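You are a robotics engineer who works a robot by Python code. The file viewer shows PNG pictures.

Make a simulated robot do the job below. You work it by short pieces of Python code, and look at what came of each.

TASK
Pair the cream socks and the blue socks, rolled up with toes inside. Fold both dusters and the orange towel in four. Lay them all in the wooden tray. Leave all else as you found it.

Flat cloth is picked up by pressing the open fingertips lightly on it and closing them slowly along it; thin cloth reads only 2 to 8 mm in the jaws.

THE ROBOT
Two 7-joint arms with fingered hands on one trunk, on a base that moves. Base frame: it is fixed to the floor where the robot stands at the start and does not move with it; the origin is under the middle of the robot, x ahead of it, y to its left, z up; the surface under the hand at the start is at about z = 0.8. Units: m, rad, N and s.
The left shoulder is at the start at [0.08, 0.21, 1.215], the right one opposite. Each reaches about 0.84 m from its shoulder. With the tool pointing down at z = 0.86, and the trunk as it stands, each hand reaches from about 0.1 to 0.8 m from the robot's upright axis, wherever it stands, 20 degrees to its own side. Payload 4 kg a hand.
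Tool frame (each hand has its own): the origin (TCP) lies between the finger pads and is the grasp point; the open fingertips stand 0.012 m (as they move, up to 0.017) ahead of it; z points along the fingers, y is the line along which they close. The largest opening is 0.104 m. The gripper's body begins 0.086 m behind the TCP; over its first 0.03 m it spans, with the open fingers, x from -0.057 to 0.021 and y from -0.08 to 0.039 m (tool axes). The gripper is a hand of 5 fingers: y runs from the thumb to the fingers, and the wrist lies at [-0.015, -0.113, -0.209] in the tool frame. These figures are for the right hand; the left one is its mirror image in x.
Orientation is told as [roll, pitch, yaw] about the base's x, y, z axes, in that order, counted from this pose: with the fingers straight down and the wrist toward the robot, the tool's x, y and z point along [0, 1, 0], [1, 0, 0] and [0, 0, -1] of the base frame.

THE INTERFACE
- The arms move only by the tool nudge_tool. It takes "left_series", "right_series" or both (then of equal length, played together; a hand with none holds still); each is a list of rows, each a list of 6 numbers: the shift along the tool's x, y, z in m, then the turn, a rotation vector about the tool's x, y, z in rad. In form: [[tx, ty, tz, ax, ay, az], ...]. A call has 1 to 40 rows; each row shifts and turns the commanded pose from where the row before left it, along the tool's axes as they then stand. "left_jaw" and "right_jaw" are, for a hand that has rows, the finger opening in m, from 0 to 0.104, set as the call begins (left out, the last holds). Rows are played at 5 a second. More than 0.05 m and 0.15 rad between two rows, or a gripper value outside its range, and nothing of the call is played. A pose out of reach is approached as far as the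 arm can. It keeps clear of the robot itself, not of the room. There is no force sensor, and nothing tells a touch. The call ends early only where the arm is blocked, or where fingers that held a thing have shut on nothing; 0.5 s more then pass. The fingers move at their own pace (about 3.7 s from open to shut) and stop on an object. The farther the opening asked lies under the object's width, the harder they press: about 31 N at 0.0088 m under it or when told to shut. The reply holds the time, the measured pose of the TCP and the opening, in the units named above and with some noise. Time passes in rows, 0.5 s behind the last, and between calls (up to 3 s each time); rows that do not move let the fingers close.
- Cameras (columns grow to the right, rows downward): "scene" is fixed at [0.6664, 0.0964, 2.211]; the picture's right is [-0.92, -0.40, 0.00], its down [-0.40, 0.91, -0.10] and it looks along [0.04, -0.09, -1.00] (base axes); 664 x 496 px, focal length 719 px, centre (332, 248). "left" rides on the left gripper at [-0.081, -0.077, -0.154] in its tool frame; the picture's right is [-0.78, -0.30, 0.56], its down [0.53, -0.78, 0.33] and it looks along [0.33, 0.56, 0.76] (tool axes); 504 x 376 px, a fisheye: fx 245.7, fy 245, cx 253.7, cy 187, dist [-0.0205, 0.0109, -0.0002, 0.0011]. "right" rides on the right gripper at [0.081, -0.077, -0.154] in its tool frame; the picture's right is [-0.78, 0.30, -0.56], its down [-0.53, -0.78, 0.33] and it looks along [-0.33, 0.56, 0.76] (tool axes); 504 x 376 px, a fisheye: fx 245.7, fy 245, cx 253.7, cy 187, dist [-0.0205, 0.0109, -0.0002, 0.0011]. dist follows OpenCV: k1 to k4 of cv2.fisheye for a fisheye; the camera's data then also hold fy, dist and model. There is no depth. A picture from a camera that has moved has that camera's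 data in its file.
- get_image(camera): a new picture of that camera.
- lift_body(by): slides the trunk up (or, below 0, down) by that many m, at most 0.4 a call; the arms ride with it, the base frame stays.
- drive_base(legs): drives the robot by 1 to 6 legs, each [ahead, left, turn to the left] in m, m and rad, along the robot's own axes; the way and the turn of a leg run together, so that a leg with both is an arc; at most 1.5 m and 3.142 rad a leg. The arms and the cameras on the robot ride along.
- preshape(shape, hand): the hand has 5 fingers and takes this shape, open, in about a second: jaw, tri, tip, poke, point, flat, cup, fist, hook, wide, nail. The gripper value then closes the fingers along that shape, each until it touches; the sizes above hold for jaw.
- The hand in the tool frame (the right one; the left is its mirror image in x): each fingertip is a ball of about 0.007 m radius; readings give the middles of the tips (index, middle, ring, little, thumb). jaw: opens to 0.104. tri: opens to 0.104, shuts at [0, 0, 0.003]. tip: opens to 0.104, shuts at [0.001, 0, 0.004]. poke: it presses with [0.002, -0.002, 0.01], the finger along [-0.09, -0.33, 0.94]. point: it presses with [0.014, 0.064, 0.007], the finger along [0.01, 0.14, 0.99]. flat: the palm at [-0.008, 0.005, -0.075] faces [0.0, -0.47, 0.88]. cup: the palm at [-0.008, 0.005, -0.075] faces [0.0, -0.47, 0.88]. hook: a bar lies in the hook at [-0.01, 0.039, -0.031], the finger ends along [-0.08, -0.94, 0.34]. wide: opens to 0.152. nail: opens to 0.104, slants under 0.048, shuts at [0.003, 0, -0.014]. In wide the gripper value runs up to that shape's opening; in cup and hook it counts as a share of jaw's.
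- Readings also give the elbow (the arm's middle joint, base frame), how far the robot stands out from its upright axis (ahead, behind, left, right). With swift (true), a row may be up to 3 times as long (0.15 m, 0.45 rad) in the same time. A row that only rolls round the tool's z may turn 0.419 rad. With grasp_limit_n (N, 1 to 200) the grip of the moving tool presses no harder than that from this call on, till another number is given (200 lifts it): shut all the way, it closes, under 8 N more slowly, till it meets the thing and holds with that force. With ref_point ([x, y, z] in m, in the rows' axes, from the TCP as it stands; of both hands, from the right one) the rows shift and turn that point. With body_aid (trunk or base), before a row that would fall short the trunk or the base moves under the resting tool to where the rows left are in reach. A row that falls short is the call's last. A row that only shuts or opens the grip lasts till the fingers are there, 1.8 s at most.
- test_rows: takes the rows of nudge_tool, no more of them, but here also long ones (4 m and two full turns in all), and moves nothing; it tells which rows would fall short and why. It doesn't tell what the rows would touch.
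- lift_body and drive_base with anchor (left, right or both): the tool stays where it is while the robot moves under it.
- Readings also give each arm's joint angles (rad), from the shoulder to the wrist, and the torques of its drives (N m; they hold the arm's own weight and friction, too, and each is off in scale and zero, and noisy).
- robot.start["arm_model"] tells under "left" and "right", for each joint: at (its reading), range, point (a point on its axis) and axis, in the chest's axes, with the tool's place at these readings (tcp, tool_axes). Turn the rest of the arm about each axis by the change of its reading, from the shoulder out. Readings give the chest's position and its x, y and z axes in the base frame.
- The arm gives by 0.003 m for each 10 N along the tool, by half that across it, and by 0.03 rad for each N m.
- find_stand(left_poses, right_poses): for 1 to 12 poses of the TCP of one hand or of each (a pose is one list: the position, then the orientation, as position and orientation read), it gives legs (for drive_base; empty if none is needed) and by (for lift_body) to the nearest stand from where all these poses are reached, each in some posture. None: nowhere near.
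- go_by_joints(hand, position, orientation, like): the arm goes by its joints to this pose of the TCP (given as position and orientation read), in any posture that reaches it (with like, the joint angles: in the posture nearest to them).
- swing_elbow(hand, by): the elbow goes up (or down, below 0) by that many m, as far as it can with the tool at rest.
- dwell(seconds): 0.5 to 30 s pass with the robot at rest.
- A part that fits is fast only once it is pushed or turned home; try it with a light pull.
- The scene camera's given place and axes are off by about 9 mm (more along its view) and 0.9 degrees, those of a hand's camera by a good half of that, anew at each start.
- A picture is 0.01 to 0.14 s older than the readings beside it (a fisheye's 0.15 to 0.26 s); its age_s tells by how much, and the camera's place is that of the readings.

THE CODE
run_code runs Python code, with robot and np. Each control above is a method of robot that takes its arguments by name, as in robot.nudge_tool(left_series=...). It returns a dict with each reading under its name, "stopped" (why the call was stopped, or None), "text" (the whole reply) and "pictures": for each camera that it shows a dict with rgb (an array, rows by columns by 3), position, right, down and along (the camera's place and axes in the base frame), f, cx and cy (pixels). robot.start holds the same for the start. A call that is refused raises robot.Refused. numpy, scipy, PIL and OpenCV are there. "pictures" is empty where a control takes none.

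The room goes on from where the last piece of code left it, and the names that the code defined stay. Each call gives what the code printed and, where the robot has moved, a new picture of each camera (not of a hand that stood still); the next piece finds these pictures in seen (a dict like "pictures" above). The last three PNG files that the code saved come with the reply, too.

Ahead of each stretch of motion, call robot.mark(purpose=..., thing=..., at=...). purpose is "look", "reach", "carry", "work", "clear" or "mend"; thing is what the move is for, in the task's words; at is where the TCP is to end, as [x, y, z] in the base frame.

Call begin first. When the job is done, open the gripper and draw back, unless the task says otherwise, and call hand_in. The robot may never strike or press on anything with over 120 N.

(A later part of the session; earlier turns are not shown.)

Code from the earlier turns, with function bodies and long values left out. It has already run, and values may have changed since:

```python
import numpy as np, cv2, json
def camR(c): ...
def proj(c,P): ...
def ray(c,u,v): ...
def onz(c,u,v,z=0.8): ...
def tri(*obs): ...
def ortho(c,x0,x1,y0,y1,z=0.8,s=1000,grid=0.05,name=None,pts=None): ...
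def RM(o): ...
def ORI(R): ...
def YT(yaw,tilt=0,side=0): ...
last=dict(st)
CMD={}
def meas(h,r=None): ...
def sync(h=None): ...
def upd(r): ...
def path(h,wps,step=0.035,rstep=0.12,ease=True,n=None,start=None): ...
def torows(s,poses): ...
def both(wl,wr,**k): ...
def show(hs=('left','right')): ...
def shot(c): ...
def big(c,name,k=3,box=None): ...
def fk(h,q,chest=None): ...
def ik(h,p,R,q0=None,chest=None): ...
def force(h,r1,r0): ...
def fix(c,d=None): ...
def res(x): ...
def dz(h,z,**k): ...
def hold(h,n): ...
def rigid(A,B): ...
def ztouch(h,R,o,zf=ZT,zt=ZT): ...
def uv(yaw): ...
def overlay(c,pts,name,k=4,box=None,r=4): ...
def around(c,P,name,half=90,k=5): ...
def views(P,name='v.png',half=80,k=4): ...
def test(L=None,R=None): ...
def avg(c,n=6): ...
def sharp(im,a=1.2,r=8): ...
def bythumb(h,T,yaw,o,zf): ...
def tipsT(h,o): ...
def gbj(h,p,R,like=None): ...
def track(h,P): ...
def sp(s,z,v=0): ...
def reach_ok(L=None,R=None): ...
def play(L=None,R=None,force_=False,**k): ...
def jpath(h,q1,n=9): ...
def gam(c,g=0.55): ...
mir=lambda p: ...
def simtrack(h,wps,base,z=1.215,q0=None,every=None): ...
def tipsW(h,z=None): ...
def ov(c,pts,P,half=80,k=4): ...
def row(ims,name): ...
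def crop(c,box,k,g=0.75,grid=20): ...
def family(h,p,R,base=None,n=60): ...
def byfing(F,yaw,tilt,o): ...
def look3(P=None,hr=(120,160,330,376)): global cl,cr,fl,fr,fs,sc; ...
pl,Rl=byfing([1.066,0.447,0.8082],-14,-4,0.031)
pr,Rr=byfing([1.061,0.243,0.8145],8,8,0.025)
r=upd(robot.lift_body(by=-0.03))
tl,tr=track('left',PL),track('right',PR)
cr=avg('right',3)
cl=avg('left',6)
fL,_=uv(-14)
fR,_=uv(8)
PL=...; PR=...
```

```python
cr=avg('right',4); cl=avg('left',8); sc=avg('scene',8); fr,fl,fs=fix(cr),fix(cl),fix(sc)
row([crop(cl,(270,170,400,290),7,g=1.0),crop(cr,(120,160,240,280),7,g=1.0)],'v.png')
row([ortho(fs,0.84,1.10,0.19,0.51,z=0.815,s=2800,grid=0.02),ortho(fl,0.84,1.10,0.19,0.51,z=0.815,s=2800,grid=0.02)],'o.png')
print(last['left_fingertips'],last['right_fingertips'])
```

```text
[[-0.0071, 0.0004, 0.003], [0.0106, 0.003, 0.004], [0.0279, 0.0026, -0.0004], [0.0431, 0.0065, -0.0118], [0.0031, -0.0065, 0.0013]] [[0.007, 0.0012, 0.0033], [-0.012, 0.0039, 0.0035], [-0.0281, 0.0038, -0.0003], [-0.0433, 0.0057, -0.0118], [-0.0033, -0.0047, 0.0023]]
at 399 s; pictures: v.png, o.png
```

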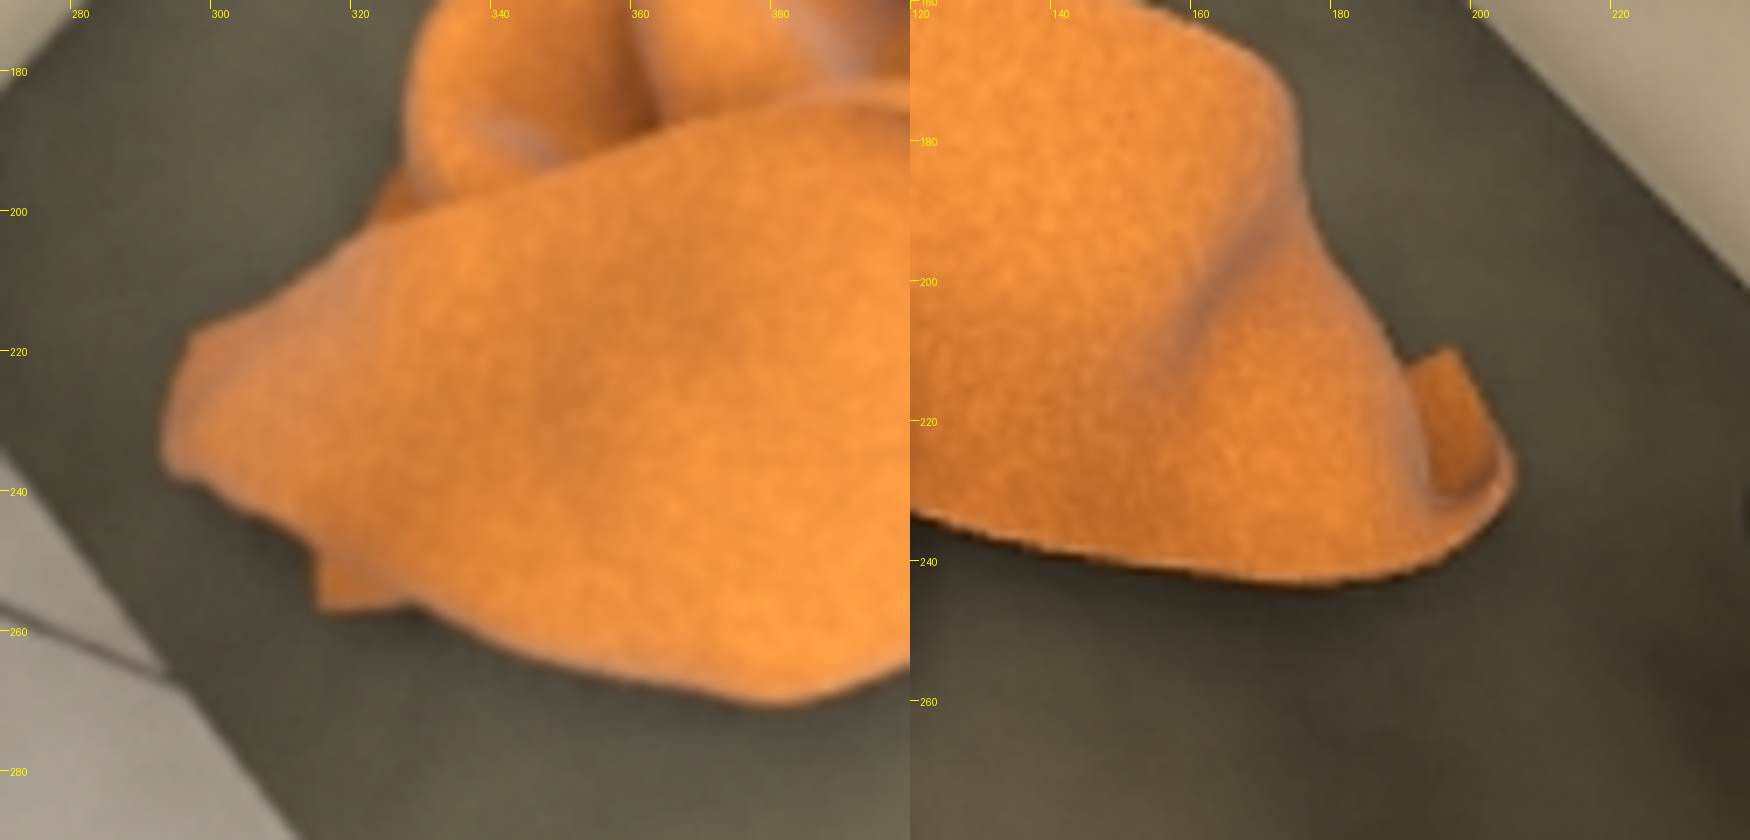

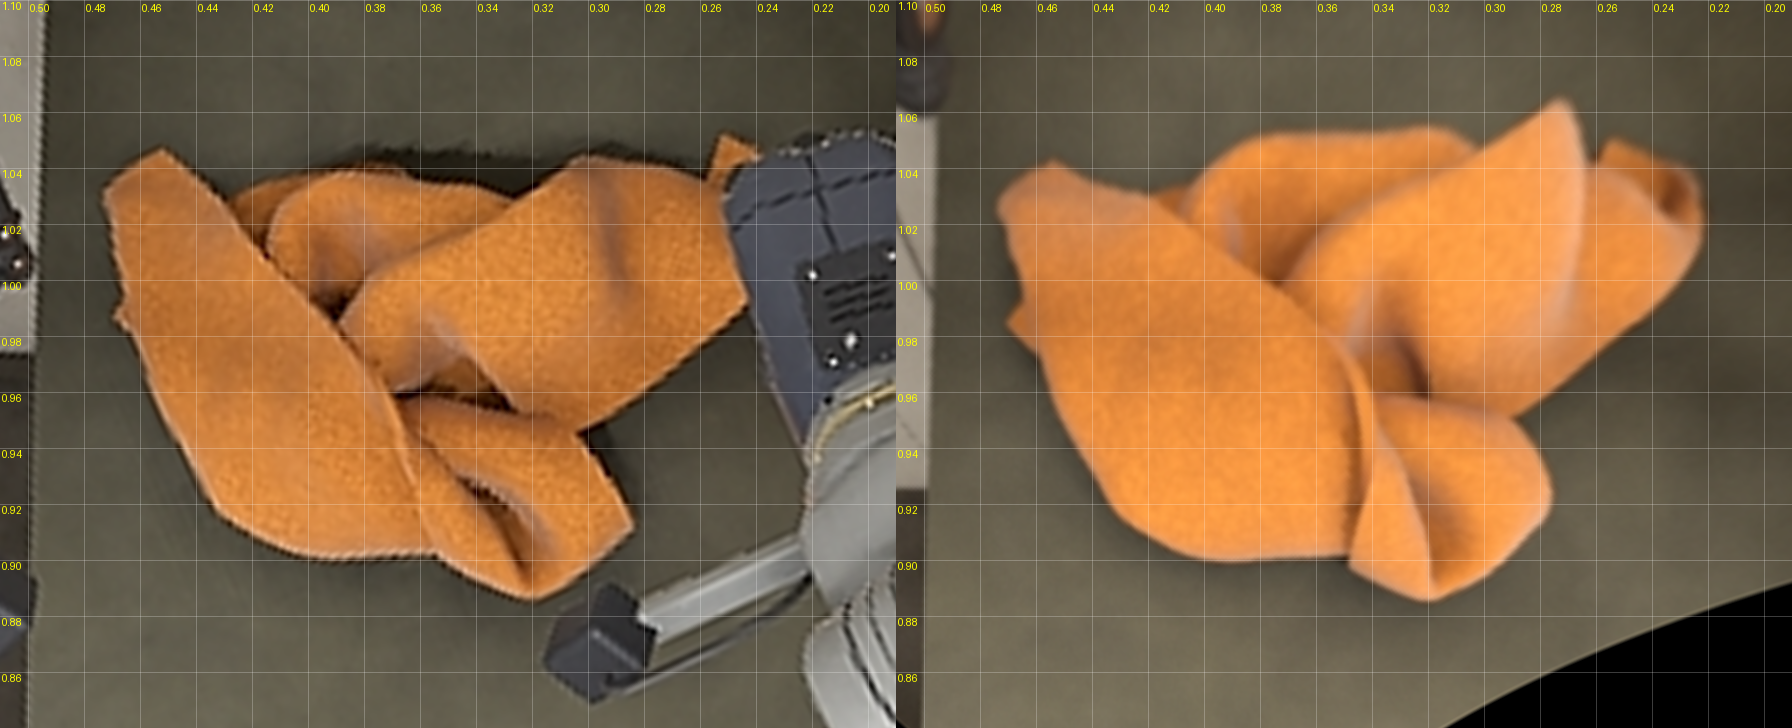

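```python
robot.mark(purpose='mend',thing='corners of the orange towel',at=[1.03,0.449,0.812])
pl,Rl=byfing([1.058,0.447,0.8068],-3,-4,0.042); pr,Rr=byfing([1.062,0.260,0.8115],14,4,0.062)
PL,PR=both([(pl+[-0.005,0,0.05],Rl,0.012),(pl,Rl,0.009)],[(pr+[-0.005,0,0.05],Rr,0.012),(pr,Rr,0.009)])
tl,tr=track('left',PL),track('right',PR); print(len(PL),tl[-1].round(2),tr[-1].round(2),reach_ok(PL,PR))
play(PL,PR,lj=0.043,rj=0.063)
cr=avg('right',2); cl=avg('left',4); a=[crop(cl,(190,160,350,320),3,g=0.9),crop(cr,(160,160,320,320),3,g=0.9)]
play(hold('left',13),hold('right',13),lj=0,rj=0,grasp_limit_n=10)
cr=avg('right',2); cl=avg('left',4); a+=[crop(cl,(190,160,350,320),3,g=0.9),crop(cr,(160,160,320,320),3,g=0.9)]
row(a,'v.png'); print(last['left_fingertips'],last['right_fingertips'])
```

```text
16 [ 0.23  1.2  -1.12  0.44  0.92 -0.84  0.16] [-0.14  1.16 -0.98  0.4   0.65 -0.7   0.34] (True, [])
t 403.1 rows 16 wall 7
l p [1.0311 0.4479 0.8183] err mm [ 0.7 -0.5  5.6] rot err [ 0.2 -0.   0.2] open 0.0436 elbow [0.641, 0.537, 1.066] 
   q [0.232, 1.192, -1.086, 0.463, 0.88, -0.862, 0.175] tau [0.24, 11.57, 0.91, 1.08, -0.07, 0.28, -0.26]
r p [1.0237 0.2516 0.8148] err mm [-1.2  0.8  2. ] rot err [-0.2  0.2  0.5] open 0.0626 elbow [0.644, 0.058, 1.053] 
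   q [-0.138, 1.152, -0.951, 0.41, 0.634, -0.721, 0.33] tau [-0.88, 15.61, 1.21, 3.92, -0.05, 0.57, -0.08]
t 408.4 rows 13 wall 36
l p [1.0302 0.4481 0.8186] err mm [-0.2 -0.3  5.9] rot err [0.2 0.1 0.2] open 0.0 elbow [0.641, 0.537, 1.066] 
   q [0.232, 1.194, -1.086, 0.463, 0.88, -0.864, 0.173] tau [0.38, 11.72, 0.72, 1.41, -0.22, 0.83, -0.19]
r p [1.0231 0.2517 0.815 ] err mm [-1.8  0.9  2.2] rot err [-0.2  0.2  0.4] open 0.0 elbow [0.644, 0.057, 1.052] 
   q [-0.138, 1.15, -0.953, 0.414, 0.634, -0.721, 0.332] tau [-0.15, 15.73, 0.6, 3.67, -0.19, 0.63, -0.12]
[[-0.0065, -0.0051, 0.0012], [0.0106, -0.0024, 0.003], [0.0278, 0.0007, 0.0013], [0.0427, 0.0021, -0.0119], [-0.0003, -0.0212, 0.0029]] [[0.0073, -0.0002, 0.0036], [-0.0107, 0.0, 0.0042], [-0.0278, -0.0004, 0.0002], [-0.0428, 0.001, -0.0115], [0.0005, -0.0168, 0.0042]]
at 408 s; pictures: scene, right, left, v.png
```

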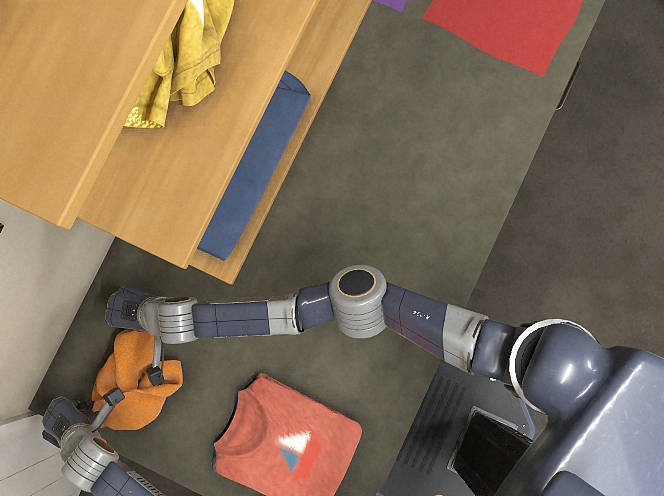

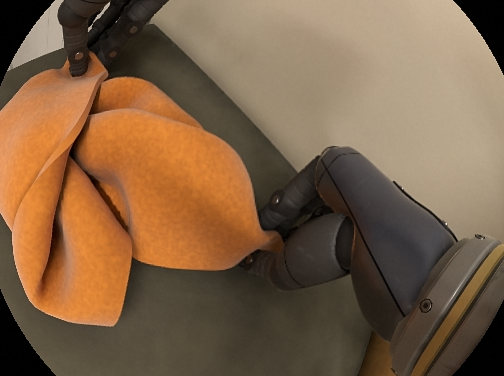

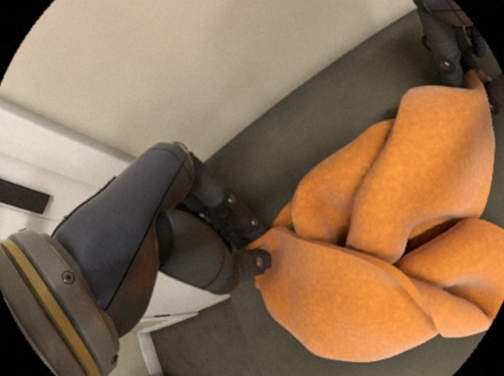

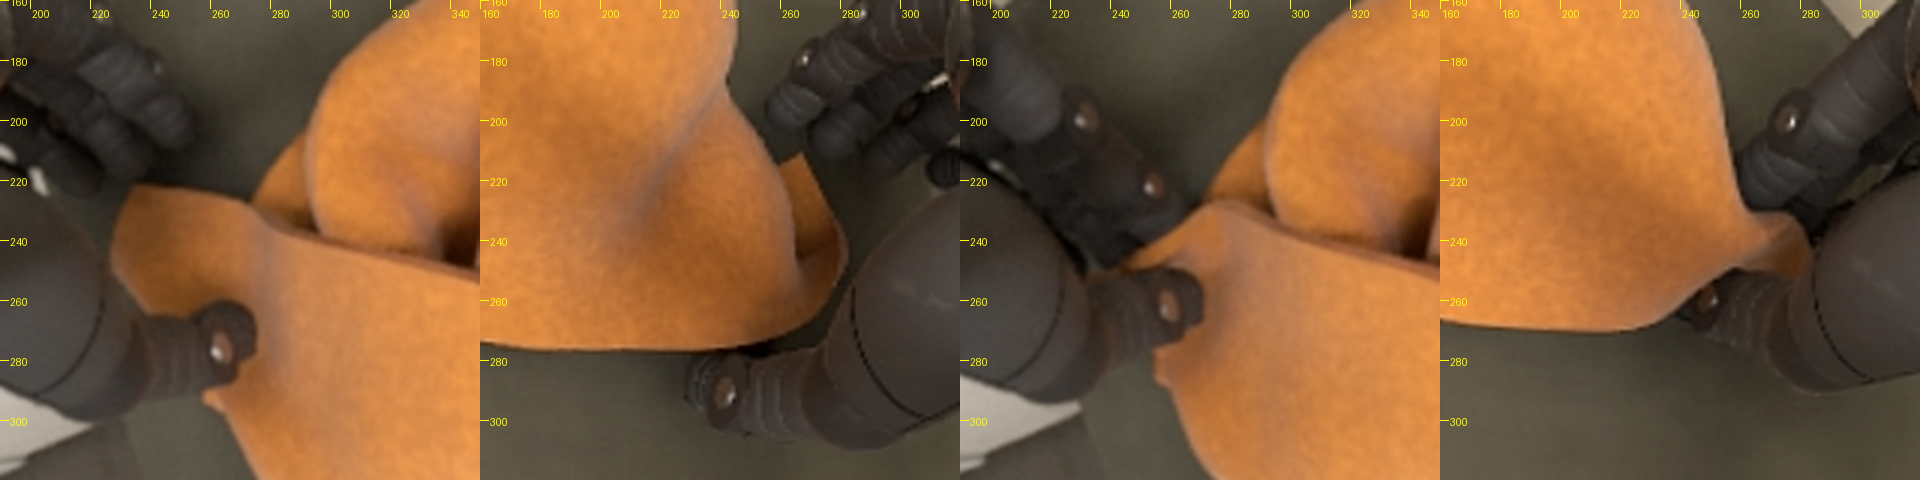

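```python
robot.mark(purpose='carry',thing='orange towel',at=[1.0,0.46,0.885])
PL,PR=both([([1.026,0.449,0.84],YT(-4,0),0.007),([1.005,0.46,0.885],YT(-8,6),0.014)],[([1.021,0.25,0.84],YT(14,6),0.007),([1.0,0.238,0.885],YT(15,10),0.014)])
play(PL,PR); print(last['left_fingertips'],last['right_fingertips'])
```

```text
t 411.0 rows 10 wall 15
l p [1.0051 0.4607 0.8844] err mm [ 0.1  0.7 -0.6] rot err [0.3 0.2 0.2] open 0.0 elbow [0.596, 0.611, 1.049] 
   q [0.545, 1.127, -1.159, 1.012, 0.789, -0.922, 0.272] tau [0.44, 14.76, 3.85, 3.28, -0.08, 0.75, -0.16]
r p [0.9996 0.2389 0.8846] err mm [-0.4  0.9 -0.4] rot err [-0.1  0.3  0.2] open 0.0 elbow [0.631, -0.009, 1.035] 
   q [0.11, 1.082, -1.035, 0.937, 0.508, -0.911, 0.501] tau [-0.77, 16.65, 3.49, 4.85, -0.36, 0.88, -0.08]
[[-0.0056, -0.0039, 0.0017], [0.0106, -0.0024, 0.003], [0.0278, 0.0007, 0.0013], [0.0427, 0.0021, -0.0119], [0.0, -0.0191, 0.0034]] [[0.0055, 0.0002, 0.0031], [-0.0107, 0.0, 0.0042], [-0.0278, -0.0004, 0.0002], [-0.0428, 0.001, -0.0115], [-0.0008, -0.0163, 0.0045]]
at 411 s; pictures: scene, right, left
```

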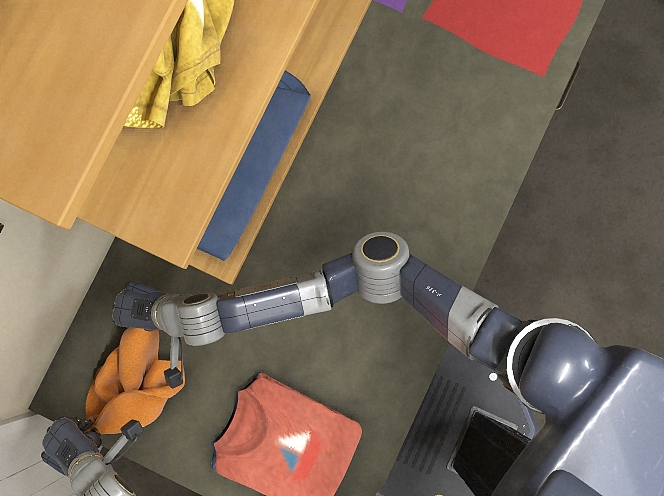

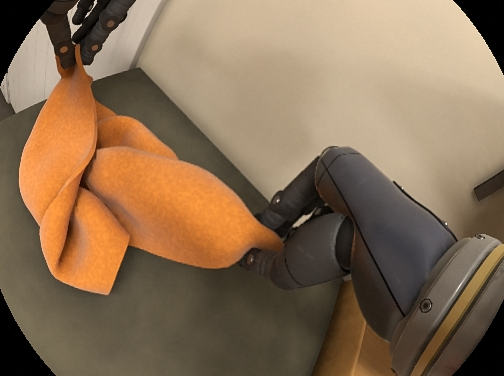

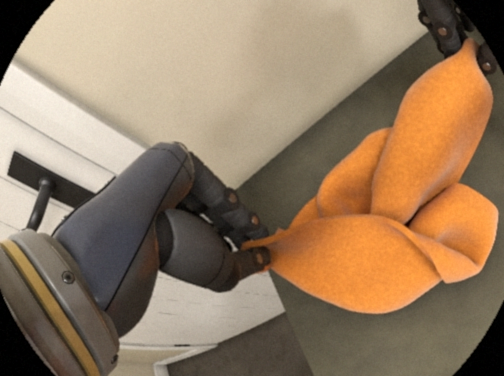

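```python
robot.mark(purpose='carry',thing='orange towel',at=[0.94,0.53,1.18])
PL,PR=both([([0.94,0.53,0.98],YT(-12,22),0.02)],[([0.94,0.24,0.98],YT(12,22),0.02)])
play(PL,PR,quiet=True)
r=upd(robot.lift_body(by=0.2)); sync(); print(r['stopped'],r['time'],r['chest position']); show(); print(last['left_fingertips'],last['right_fingertips'])
```

```text
None 416.4 [0.3, 0.2493, 1.3859]
l p [0.9399 0.5301 1.1782] err mm [0. 0. 0.] rot err [0. 0. 0.] open 0.0 elbow [0.497, 0.681, 1.224] 
   q [1.009, 1.028, -1.159, 1.531, 0.855, -0.873, 0.129] tau [0.74, 11.88, 4.78, 3.42, -0.09, 0.96, -0.09]
r p [0.9403 0.2414 1.179 ] err mm [0. 0. 0.] rot err [0. 0. 0.] open 0.0 elbow [0.61, -0.046, 1.218] 
   q [0.267, 1.009, -1.079, 1.475, 0.244, -1.136, 0.756] tau [-0.68, 14.03, 4.58, 4.71, -0.7, 0.79, -0.04]
[[-0.007, -0.0028, 0.0026], [0.0106, -0.0017, 0.0048], [0.0278, 0.0007, 0.0013], [0.0427, 0.0021, -0.0119], [-0.0015, -0.0175, 0.0032]] [[0.005, 0.0011, 0.0024], [-0.0107, 0.0, 0.0042], [-0.0278, -0.0004, 0.0002], [-0.0428, 0.001, -0.0115], [-0.0008, -0.0163, 0.0045]]
at 416 s; pictures: scene, right, left
```

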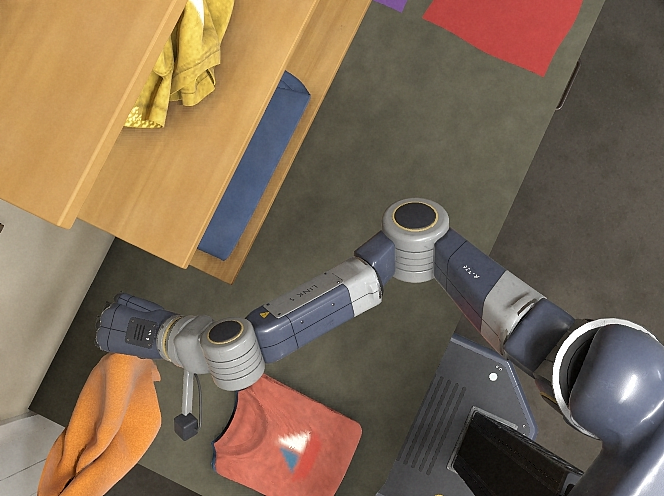

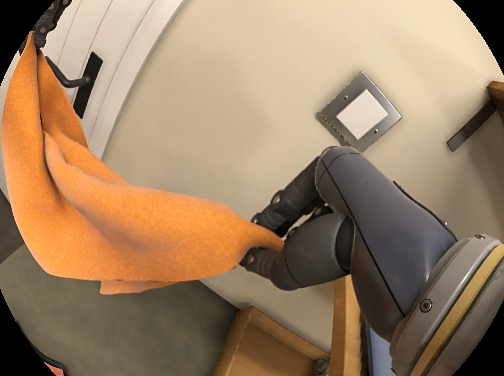

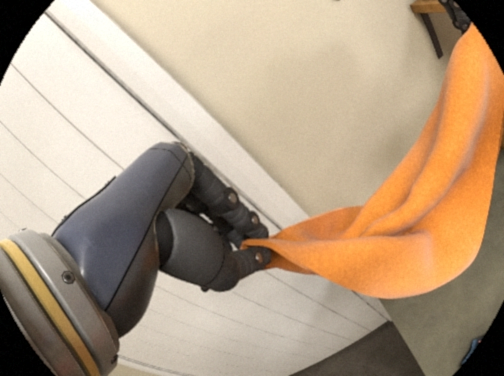

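```python
cr=avg('right',4); cl=avg('left',8); sc=avg('scene',4); fr,fl,fs=fix(cr),fix(cl),fix(sc)
crop(cr,(0,20,300,320),4,g=1.0).save('b.png'); crop(cl,(230,0,504,320),4,g=1.0).save('a.png'); crop(sc,(20,330,220,496),6,g=1.0).save('c.png')
for z in (0.82,0.86,0.9,0.95): p=onz(fr,100,294,z); print(z,p.round(3),proj(fl,p).round(),proj(fs,p).round())
```

```text
0.82 [0.943 0.323 0.82 ] [456. 249.] [157. 369.]
0.86 [0.93  0.321 0.86 ] [461. 243.] [158. 372.]
0.9 [0.918 0.318 0.9  ] [468. 236.] [159. 375.]
0.95 [0.903 0.315 0.95 ] [477. 225.] [161. 379.]
at 419 s; pictures: b.png, a.png, c.png
```

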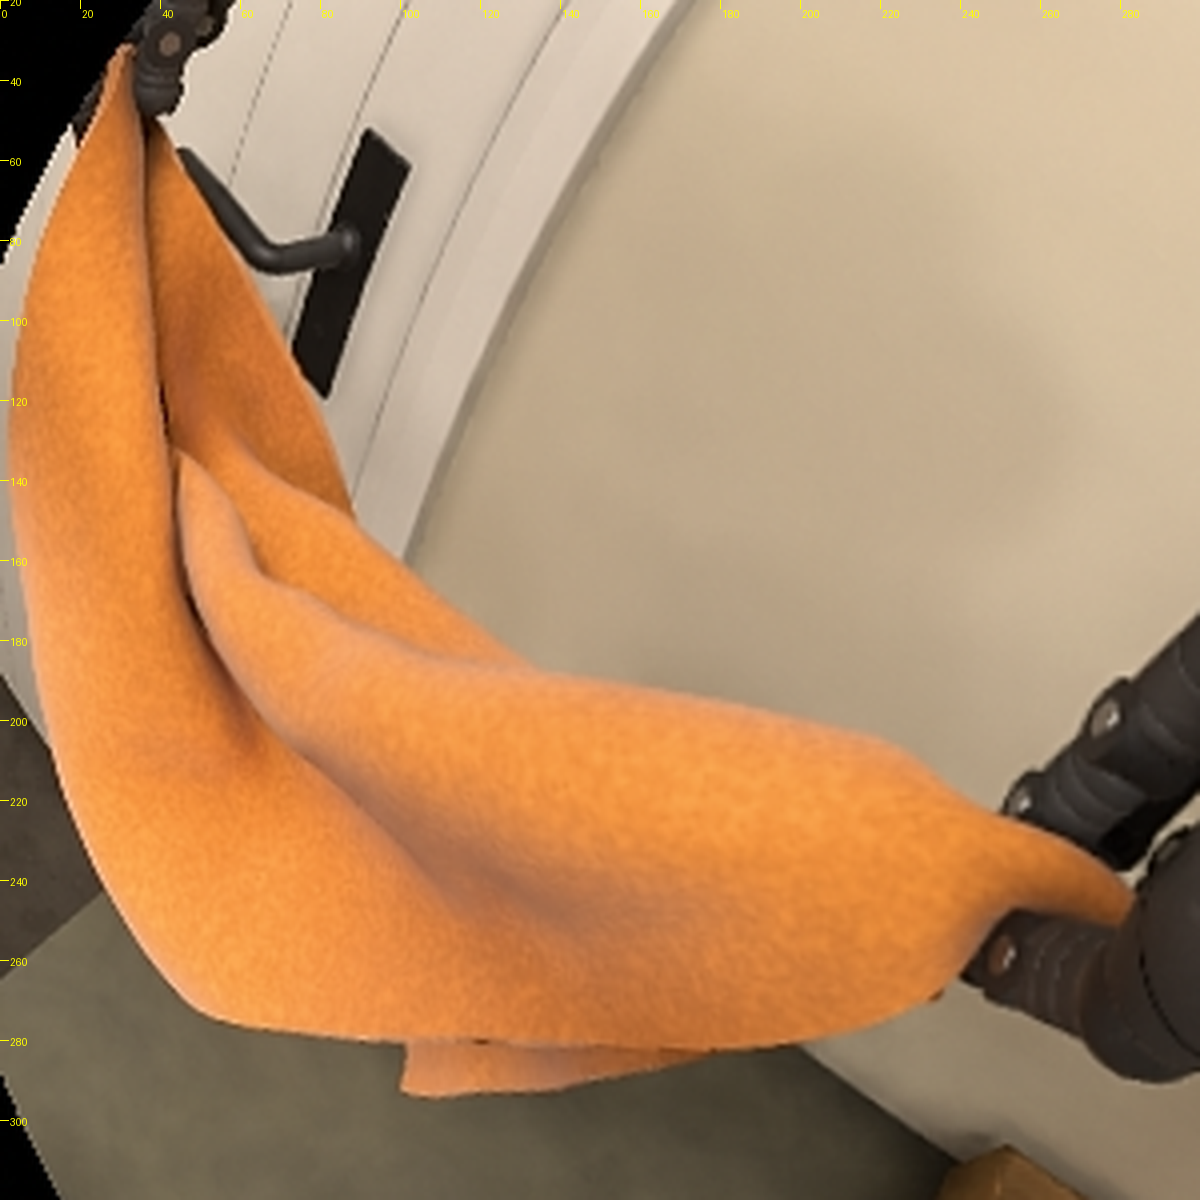

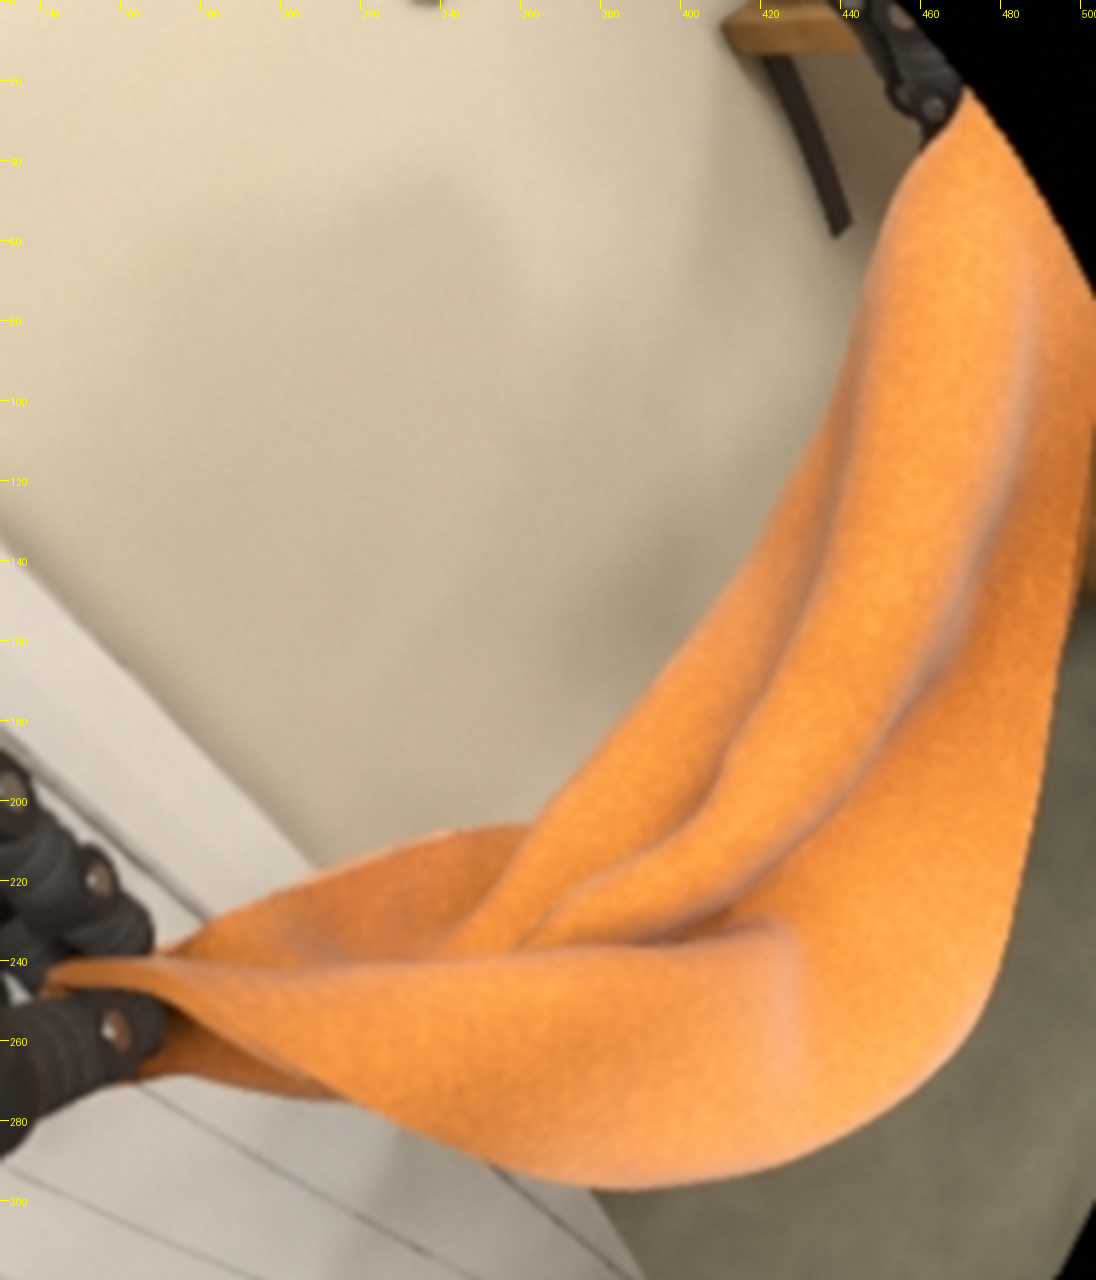

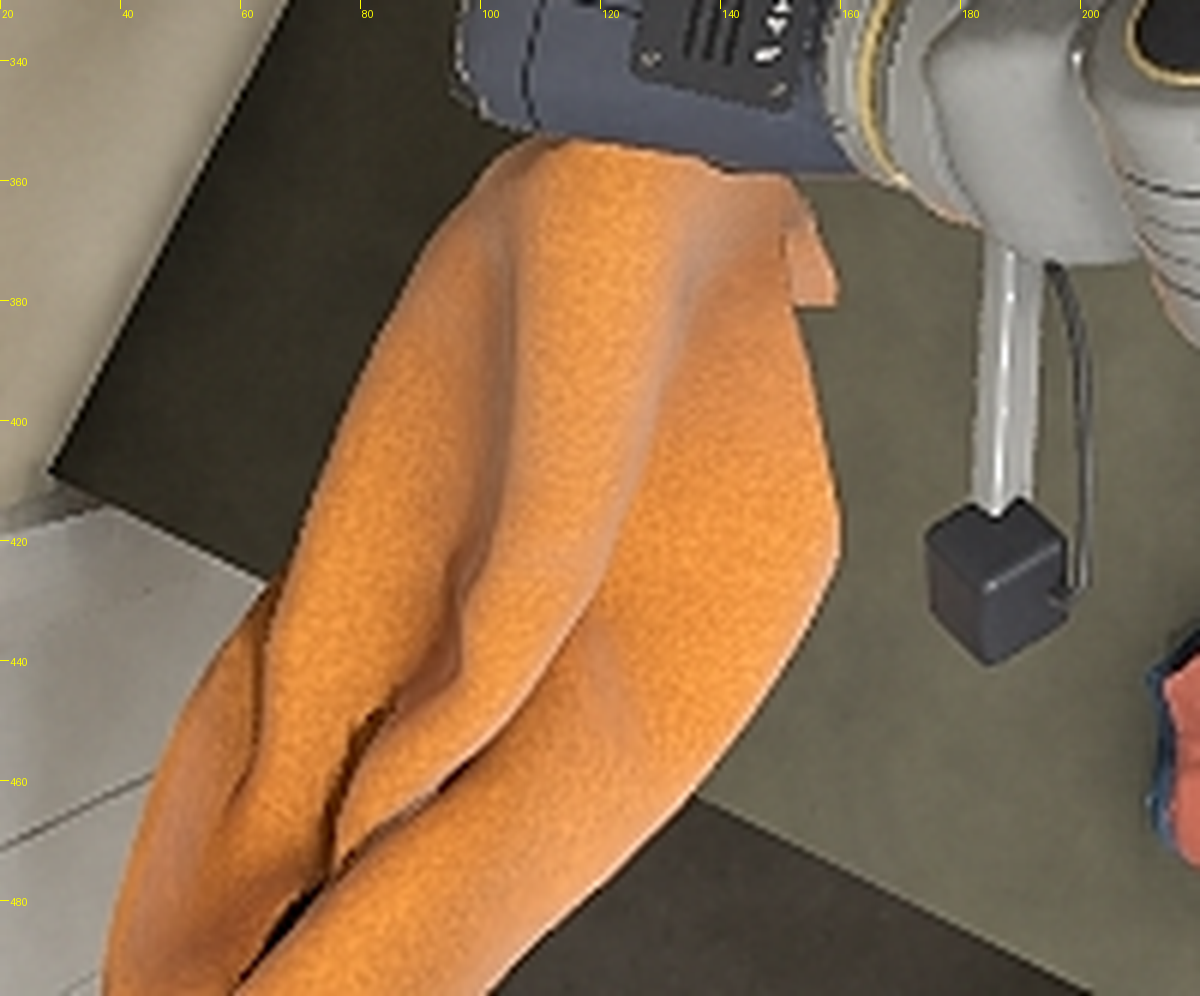

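```python
Pl,Pr=CMD['left'][0],CMD['right'][0]
for name,obs in [('valley',[(fl,424,231),(fr,63,205),(fs,118,437)]),('ridge end',[(fl,361,236),(fr,45,133),(fs,77,474)]),('front bulge',[(fl,474,255),(fr,50,271),(fs,160,420)]),('C4',[(fr,100,293),(fs,159,380.5)])]:
    p,e=tri(*obs); print(name,p.round(3),e,np.linalg.norm(p-Pl).round(3),np.linalg.norm(p-Pr).round(3))
```

```text
valley [0.911 0.405 1.054] [array([ 1.4, -0.4]), array([-3.5,  0.4]), array([-2.2, -1.7])] 0.179 0.209
ridge end [0.928 0.465 1.103] [array([-1.1,  0.9]), array([ 0.1, -1. ]), array([ 1. , -1.1])] 0.1 0.237
front bulge [0.864 0.37  1.001] [array([-0.2, -0.4]), array([2.1, 1.6]), array([-0.2,  2. ])] 0.25 0.233
C4 [0.902 0.316 0.959] [array([-0.1, -0.7]), array([ 0.6, -0.2])] 0.308 0.235
at 419 s; pictures: none, as the robot has not moved
```

```python
robot.mark(purpose='carry',thing='orange towel',at=[0.59,0.065,1.05])
PL,PR=both([([0.79,0.55,1.18],YT(-18,22),0.03),([0.745,0.415,1.19],YT(-20,22),0.03)],[([0.78,0.23,1.18],YT(18,22),0.03),([0.745,0.085,1.19],YT(20,22),0.03)])
tl,tr=track('left',PL),track('right',PR); print(len(PL),tl[::4].round(2),tr[::4].round(2),reach_ok(PL,PR))
play(PL,PR)
r=upd(robot.drive_base(legs=[[-0.16,-0.35,0]])); sync(); print(r['stopped'],r['time'],r['robot x, y, heading']); show()
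```

```text
13 [[ 1.04  1.02 -1.17  1.56  0.87 -0.88  0.11]
 [ 1.44  0.89 -1.26  1.9   1.03 -0.98 -0.07]
 [ 1.61  0.81 -1.35  2.12  1.02 -1.06 -0.07]
 [ 1.35  0.71 -1.41  2.3   0.62 -1.2   0.28]] [[ 0.28  0.99 -1.09  1.52  0.23 -1.16  0.76]
 [ 0.46  0.8  -1.23  1.98  0.13 -1.36  0.77]
 [ 0.74  0.7  -1.36  2.21  0.18 -1.37  0.65]
 [ 1.32  0.71 -1.41  2.3   0.61 -1.2   0.29]] (True, [])
t 422.2 rows 13 wall 12
l p [0.744  0.4152 1.191 ] err mm [-1.   0.2  1. ] rot err [-0.  -0.1 -0.1] open 0.0 elbow [0.401, 0.653, 1.158] 
   q [1.351, 0.721, -1.408, 2.311, 0.634, -1.204, 0.283] tau [1.02, 5.48, 2.62, 2.91, -0.19, 1.1, -0.22]
r p [0.7441 0.0845 1.1904] err mm [-0.9 -0.5  0.4] rot err [-0.  -0.2  0.2] open 0.0 elbow [0.402, -0.152, 1.154] 
   q [1.319, 0.7, -1.4, 2.307, 0.611, -1.213, 0.278] tau [-0.37, 6.02, 3.08, 3.73, -0.5, 1.04, -0.02]
None 425.3 [0.1331, -0.1007, -0.005]
l p [0.5827 0.0644 1.1917] err mm [0. 0. 0.] rot err [0. 0. 0.] open 0.0 elbow [0.24, 0.303, 1.158] 
   q [1.347, 0.723, -1.405, 2.311, 0.634, -1.204, 0.284] tau [0.24, 6.28, 2.94, 2.63, -0.33, 1.05, -0.16]
r p [ 0.5836 -0.266   1.1902] err mm [0. 0. 0.] rot err [0. 0. 0.] open 0.0 elbow [0.243, -0.502, 1.154] 
   q [1.319, 0.7, -1.4, 2.307, 0.609, -1.215, 0.279] tau [-0.74, 6.52, 2.83, 3.76, -0.34, 1.29, -0.04]
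at 425 s; pictures: scene, right, left
```

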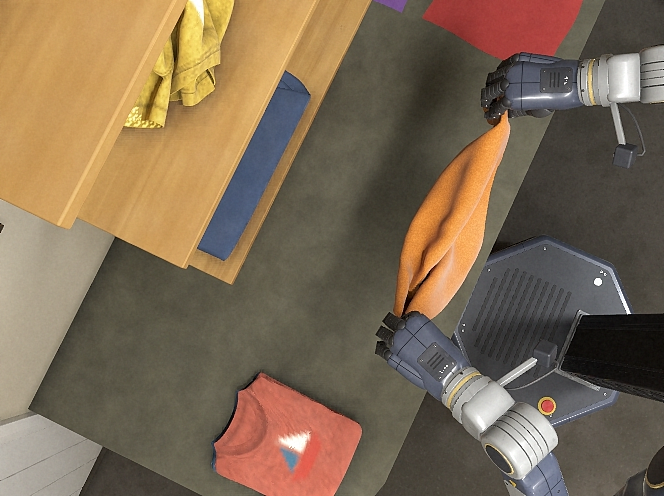

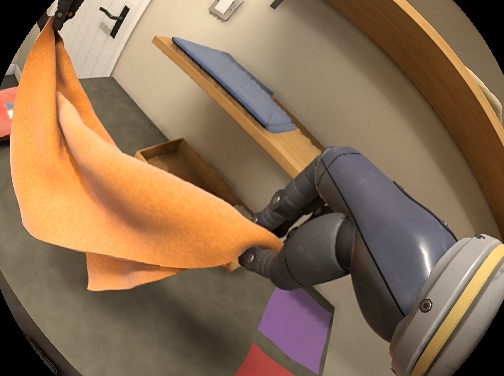

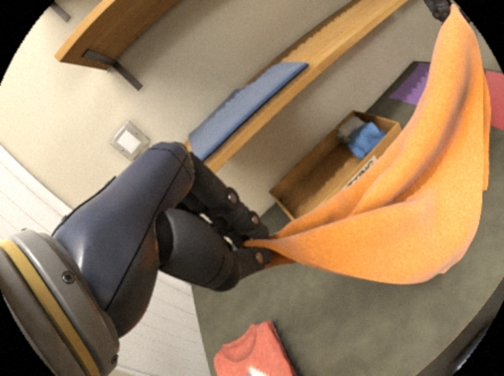

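```python
cr=avg('right',4); cl=avg('left',8); sc=avg('scene',4); fr,fl,fs=fix(cr),fix(cl),fix(sc)
crop(cr,(0,10,300,310),4,g=1.0).save('b.png'); crop(cl,(230,0,504,300),4,g=1.0).save('a.png'); crop(sc,(370,100,530,330),5,g=1.0).save('c.png')
```

```text
at 428 s; pictures: b.png, a.png, c.png
```

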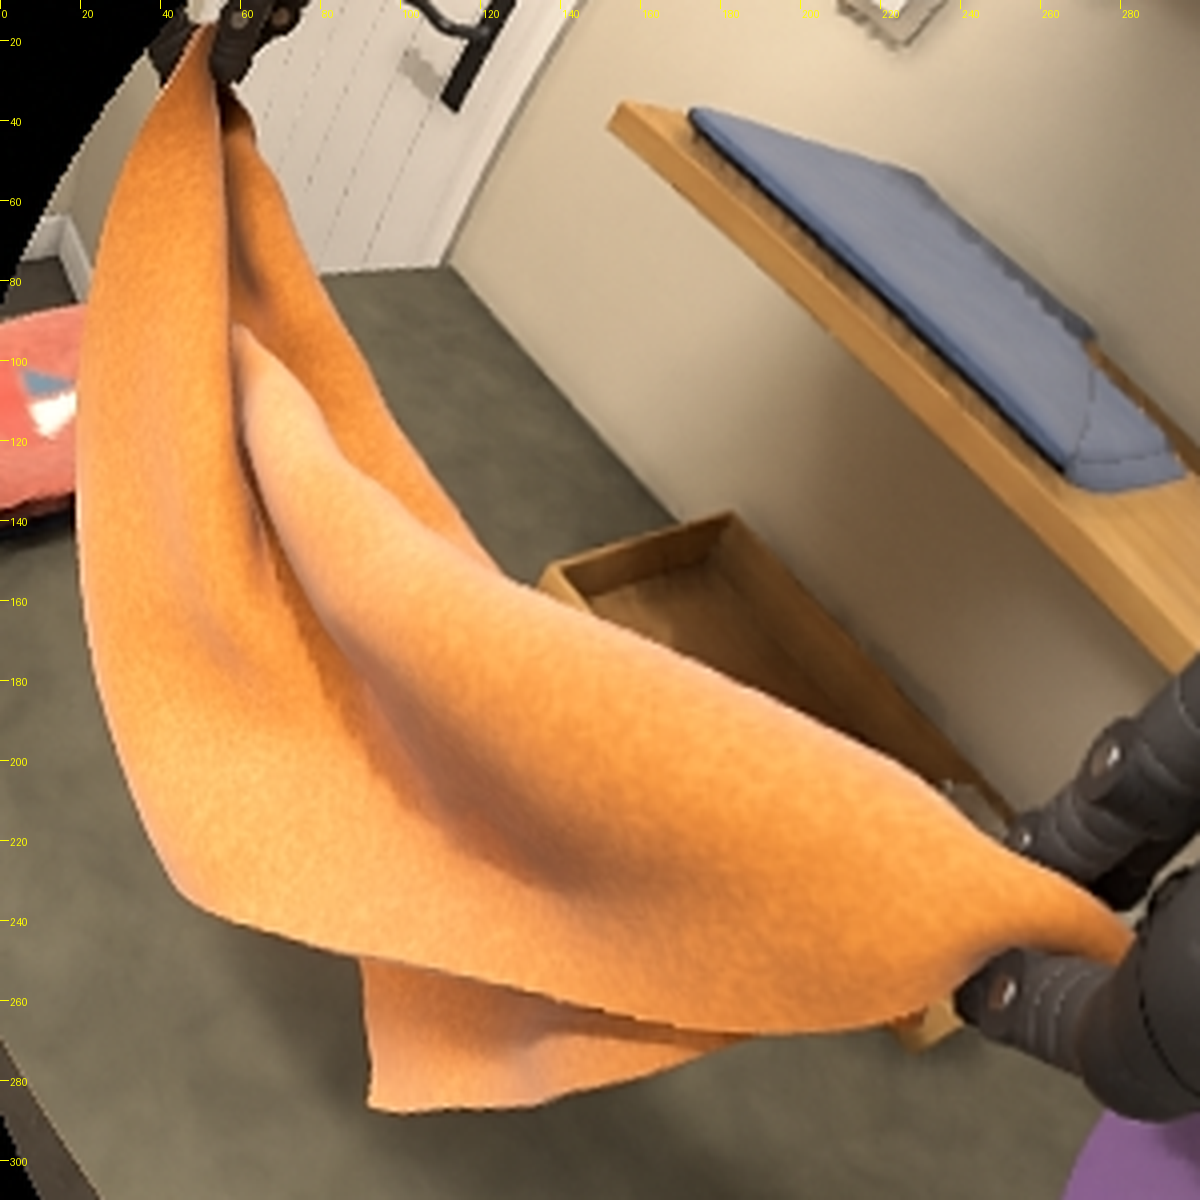

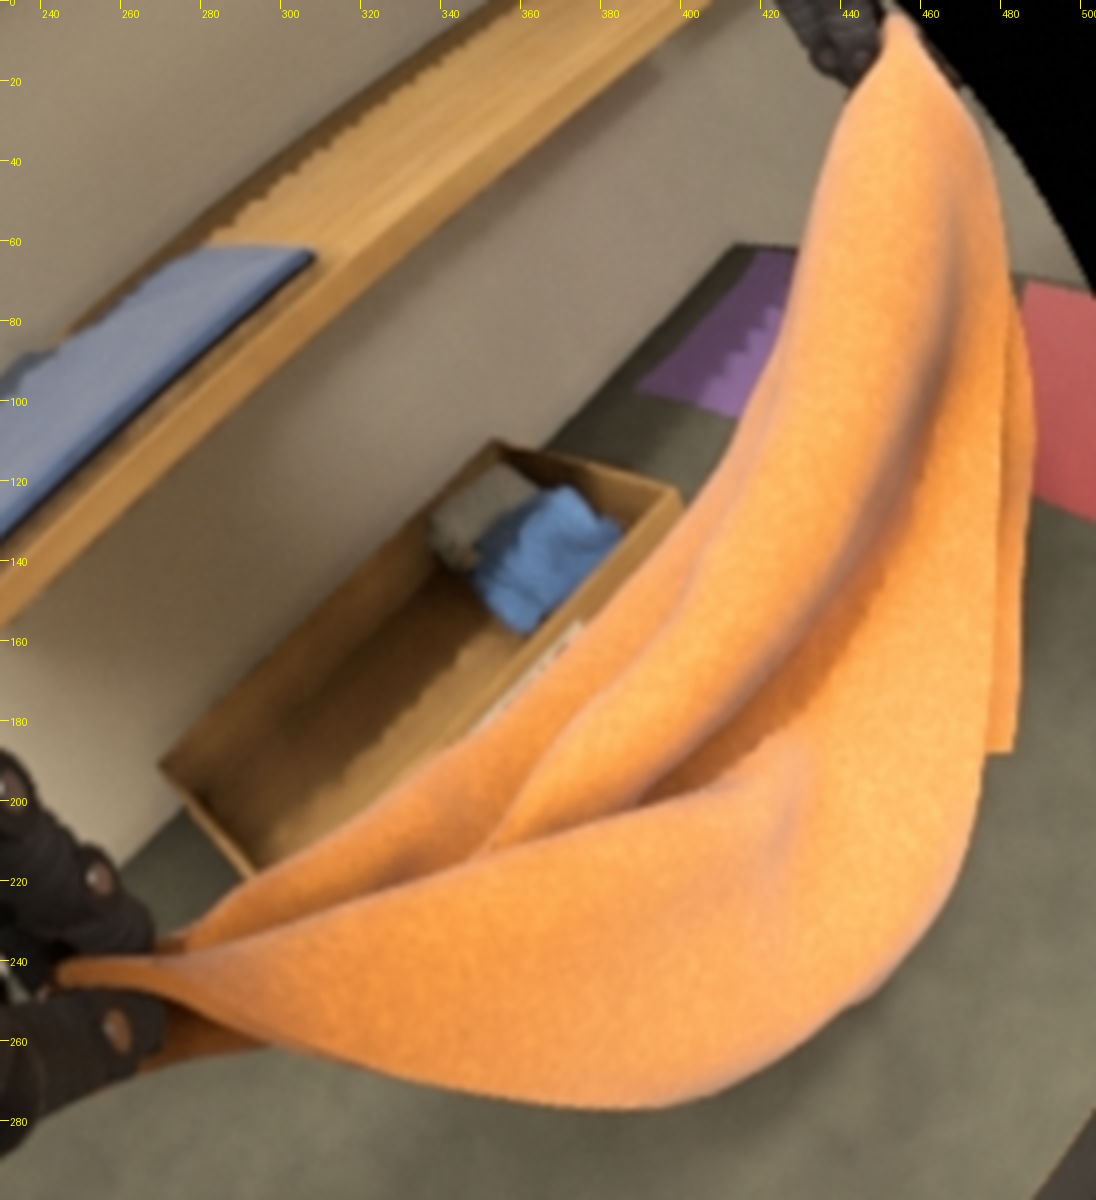

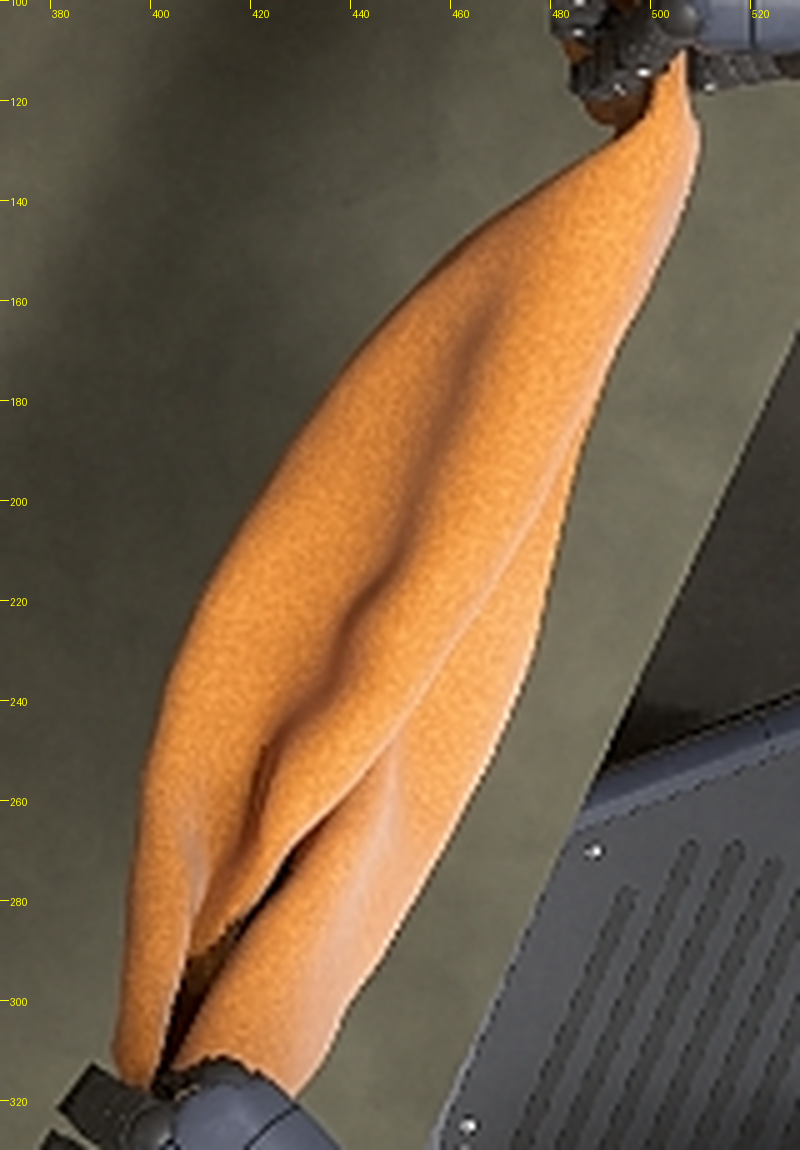

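```python
Pl,Pr=CMD['left'][0],CMD['right'][0]; print(Pl,Pr)
for name,obs in [('hanging corner',[(fr,92,287),(fl,483,188)]),('front bend',[(fr,45,233),(fl,466,226),(fs,476,235)]),('valley',[(fl,424,187),(fs,448,250),(fr,62,180)]),('ridge end',[(fl,353,212),(fr,58,91),(fs,408,290)])]:
    p,e=tri(*obs); print(name,p.round(3),e,np.linalg.norm(p-Pl).round(3),np.linalg.norm(p-Pr).round(3))
for z in (0.9,0.95,1.0): p=onz(fl,447,249,z); print(z,p.round(3),proj(fr,p).round(),proj(fs,p).round())
```

```text
[0.5827 0.0644 1.1917] [ 0.5836 -0.266   1.1902]
hanging corner [ 0.53  -0.187  0.987] [array([ 0.5, -0.5]), array([0.5, 0.3])] 0.328 0.225
front bend [ 0.512 -0.112  1.024] [array([2.1, 2.3]), array([ 4.2, -5.9]), array([-3.1,  6.2])] 0.254 0.237
valley [ 0.552 -0.082  1.082] [array([3.5, 9.1]), array([ 1. , -5.8]), array([ 1.8, -7.5])] 0.186 0.215
ridge end [0.581 0.003 1.127] [array([-9.5,  9.4]), array([2.7, 0.3]), array([ 5.8, -5. ])] 0.089 0.276
0.9 [ 0.552 -0.109  0.9  ] [ 66. 257.] [439. 241.]
0.95 [ 0.538 -0.091  0.95 ] [ 53. 240.] [447. 251.]
1.0 [ 0.523 -0.074  1.   ] [ 39. 217.] [455. 261.]
at 428 s; pictures: none, as the robot has not moved
```

```python
robot.mark(purpose='carry',thing='orange towel',at=[0.52,0.075,0.835])
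r=upd(robot.lift_body(by=-0.095)); sync(); print(r['stopped'],r['time'],r['chest position'])
def sym(x,z,h,yaw,tilt,step=0.03,yc=-0.1): return ([x,yc+h,z],YT(-yaw,tilt),step),([x,yc-h,z],YT(yaw,tilt),step)
W=[sym(0.70,1.07,0.17,18,22),sym(0.775,1.025,0.175,16,20),sym(0.765,0.995,0.175,16,16,0.015),sym(0.70,0.985,0.175,16,10,0.022),sym(0.62,0.945,0.175,16,4,0.024),sym(0.555,0.885,0.175,16,0,0.024),sym(0.515,0.84,0.175,16,0,0.018)]
PL,PR=both([w[0] for w in W],[w[1] for w in W])
tl,tr=track('left',PL),track('right',PR); print(len(PL),tl[::4].round(2),reach_ok(PL,PR))
play(PL,PR)
sc=avg('scene',4); fs=fix(sc); ortho(fs,0.44,0.9,-0.4,0.2,z=0.81,s=2000,name='o.png')
```

```text
None 430.1 [0.1371, -0.1025, 1.2902]
25 [[ 1.3   0.74 -1.38  2.26  0.63 -1.19  0.29]
 [ 1.01  0.84 -1.26  1.87  0.62 -1.    0.3 ]
 [ 0.81  0.89 -1.23  1.49  0.62 -0.84  0.27]
 [ 0.94  0.82 -1.32  1.68  0.59 -1.03  0.3 ]
 [ 1.2   0.67 -1.55  1.88  0.5  -1.14  0.3 ]
 [ 1.56  0.62 -1.99  1.94  0.37 -1.03  0.33]
 [ 1.74  0.66 -2.27  1.92  0.25 -0.86  0.41]] (True, [])
t 436.7 rows 25 wall 21
l p [0.5146 0.0743 0.8398] err mm [-0.4 -0.7 -0.2] rot err [ 0.   0.  -0.1] open 0.0 elbow [0.183, 0.317, 1.077] 
   q [1.653, 0.738, -2.274, 1.929, 0.225, -0.841, 0.545] tau [0.39, 4.12, 2.64, 5.32, -0.22, 0.55, -0.17]
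r p [ 0.5151 -0.2752  0.8396] err mm [ 0.1 -0.2 -0.4] rot err [-0.1 -0.2  0.2] open 0.0 elbow [0.183, -0.519, 1.074] 
   q [1.648, 0.723, -2.276, 1.927, 0.206, -0.848, 0.548] tau [-0.38, 3.65, 2.49, 6.32, -0.33, 0.64, -0.02]
at 437 s; pictures: scene, right, left, o.png
```

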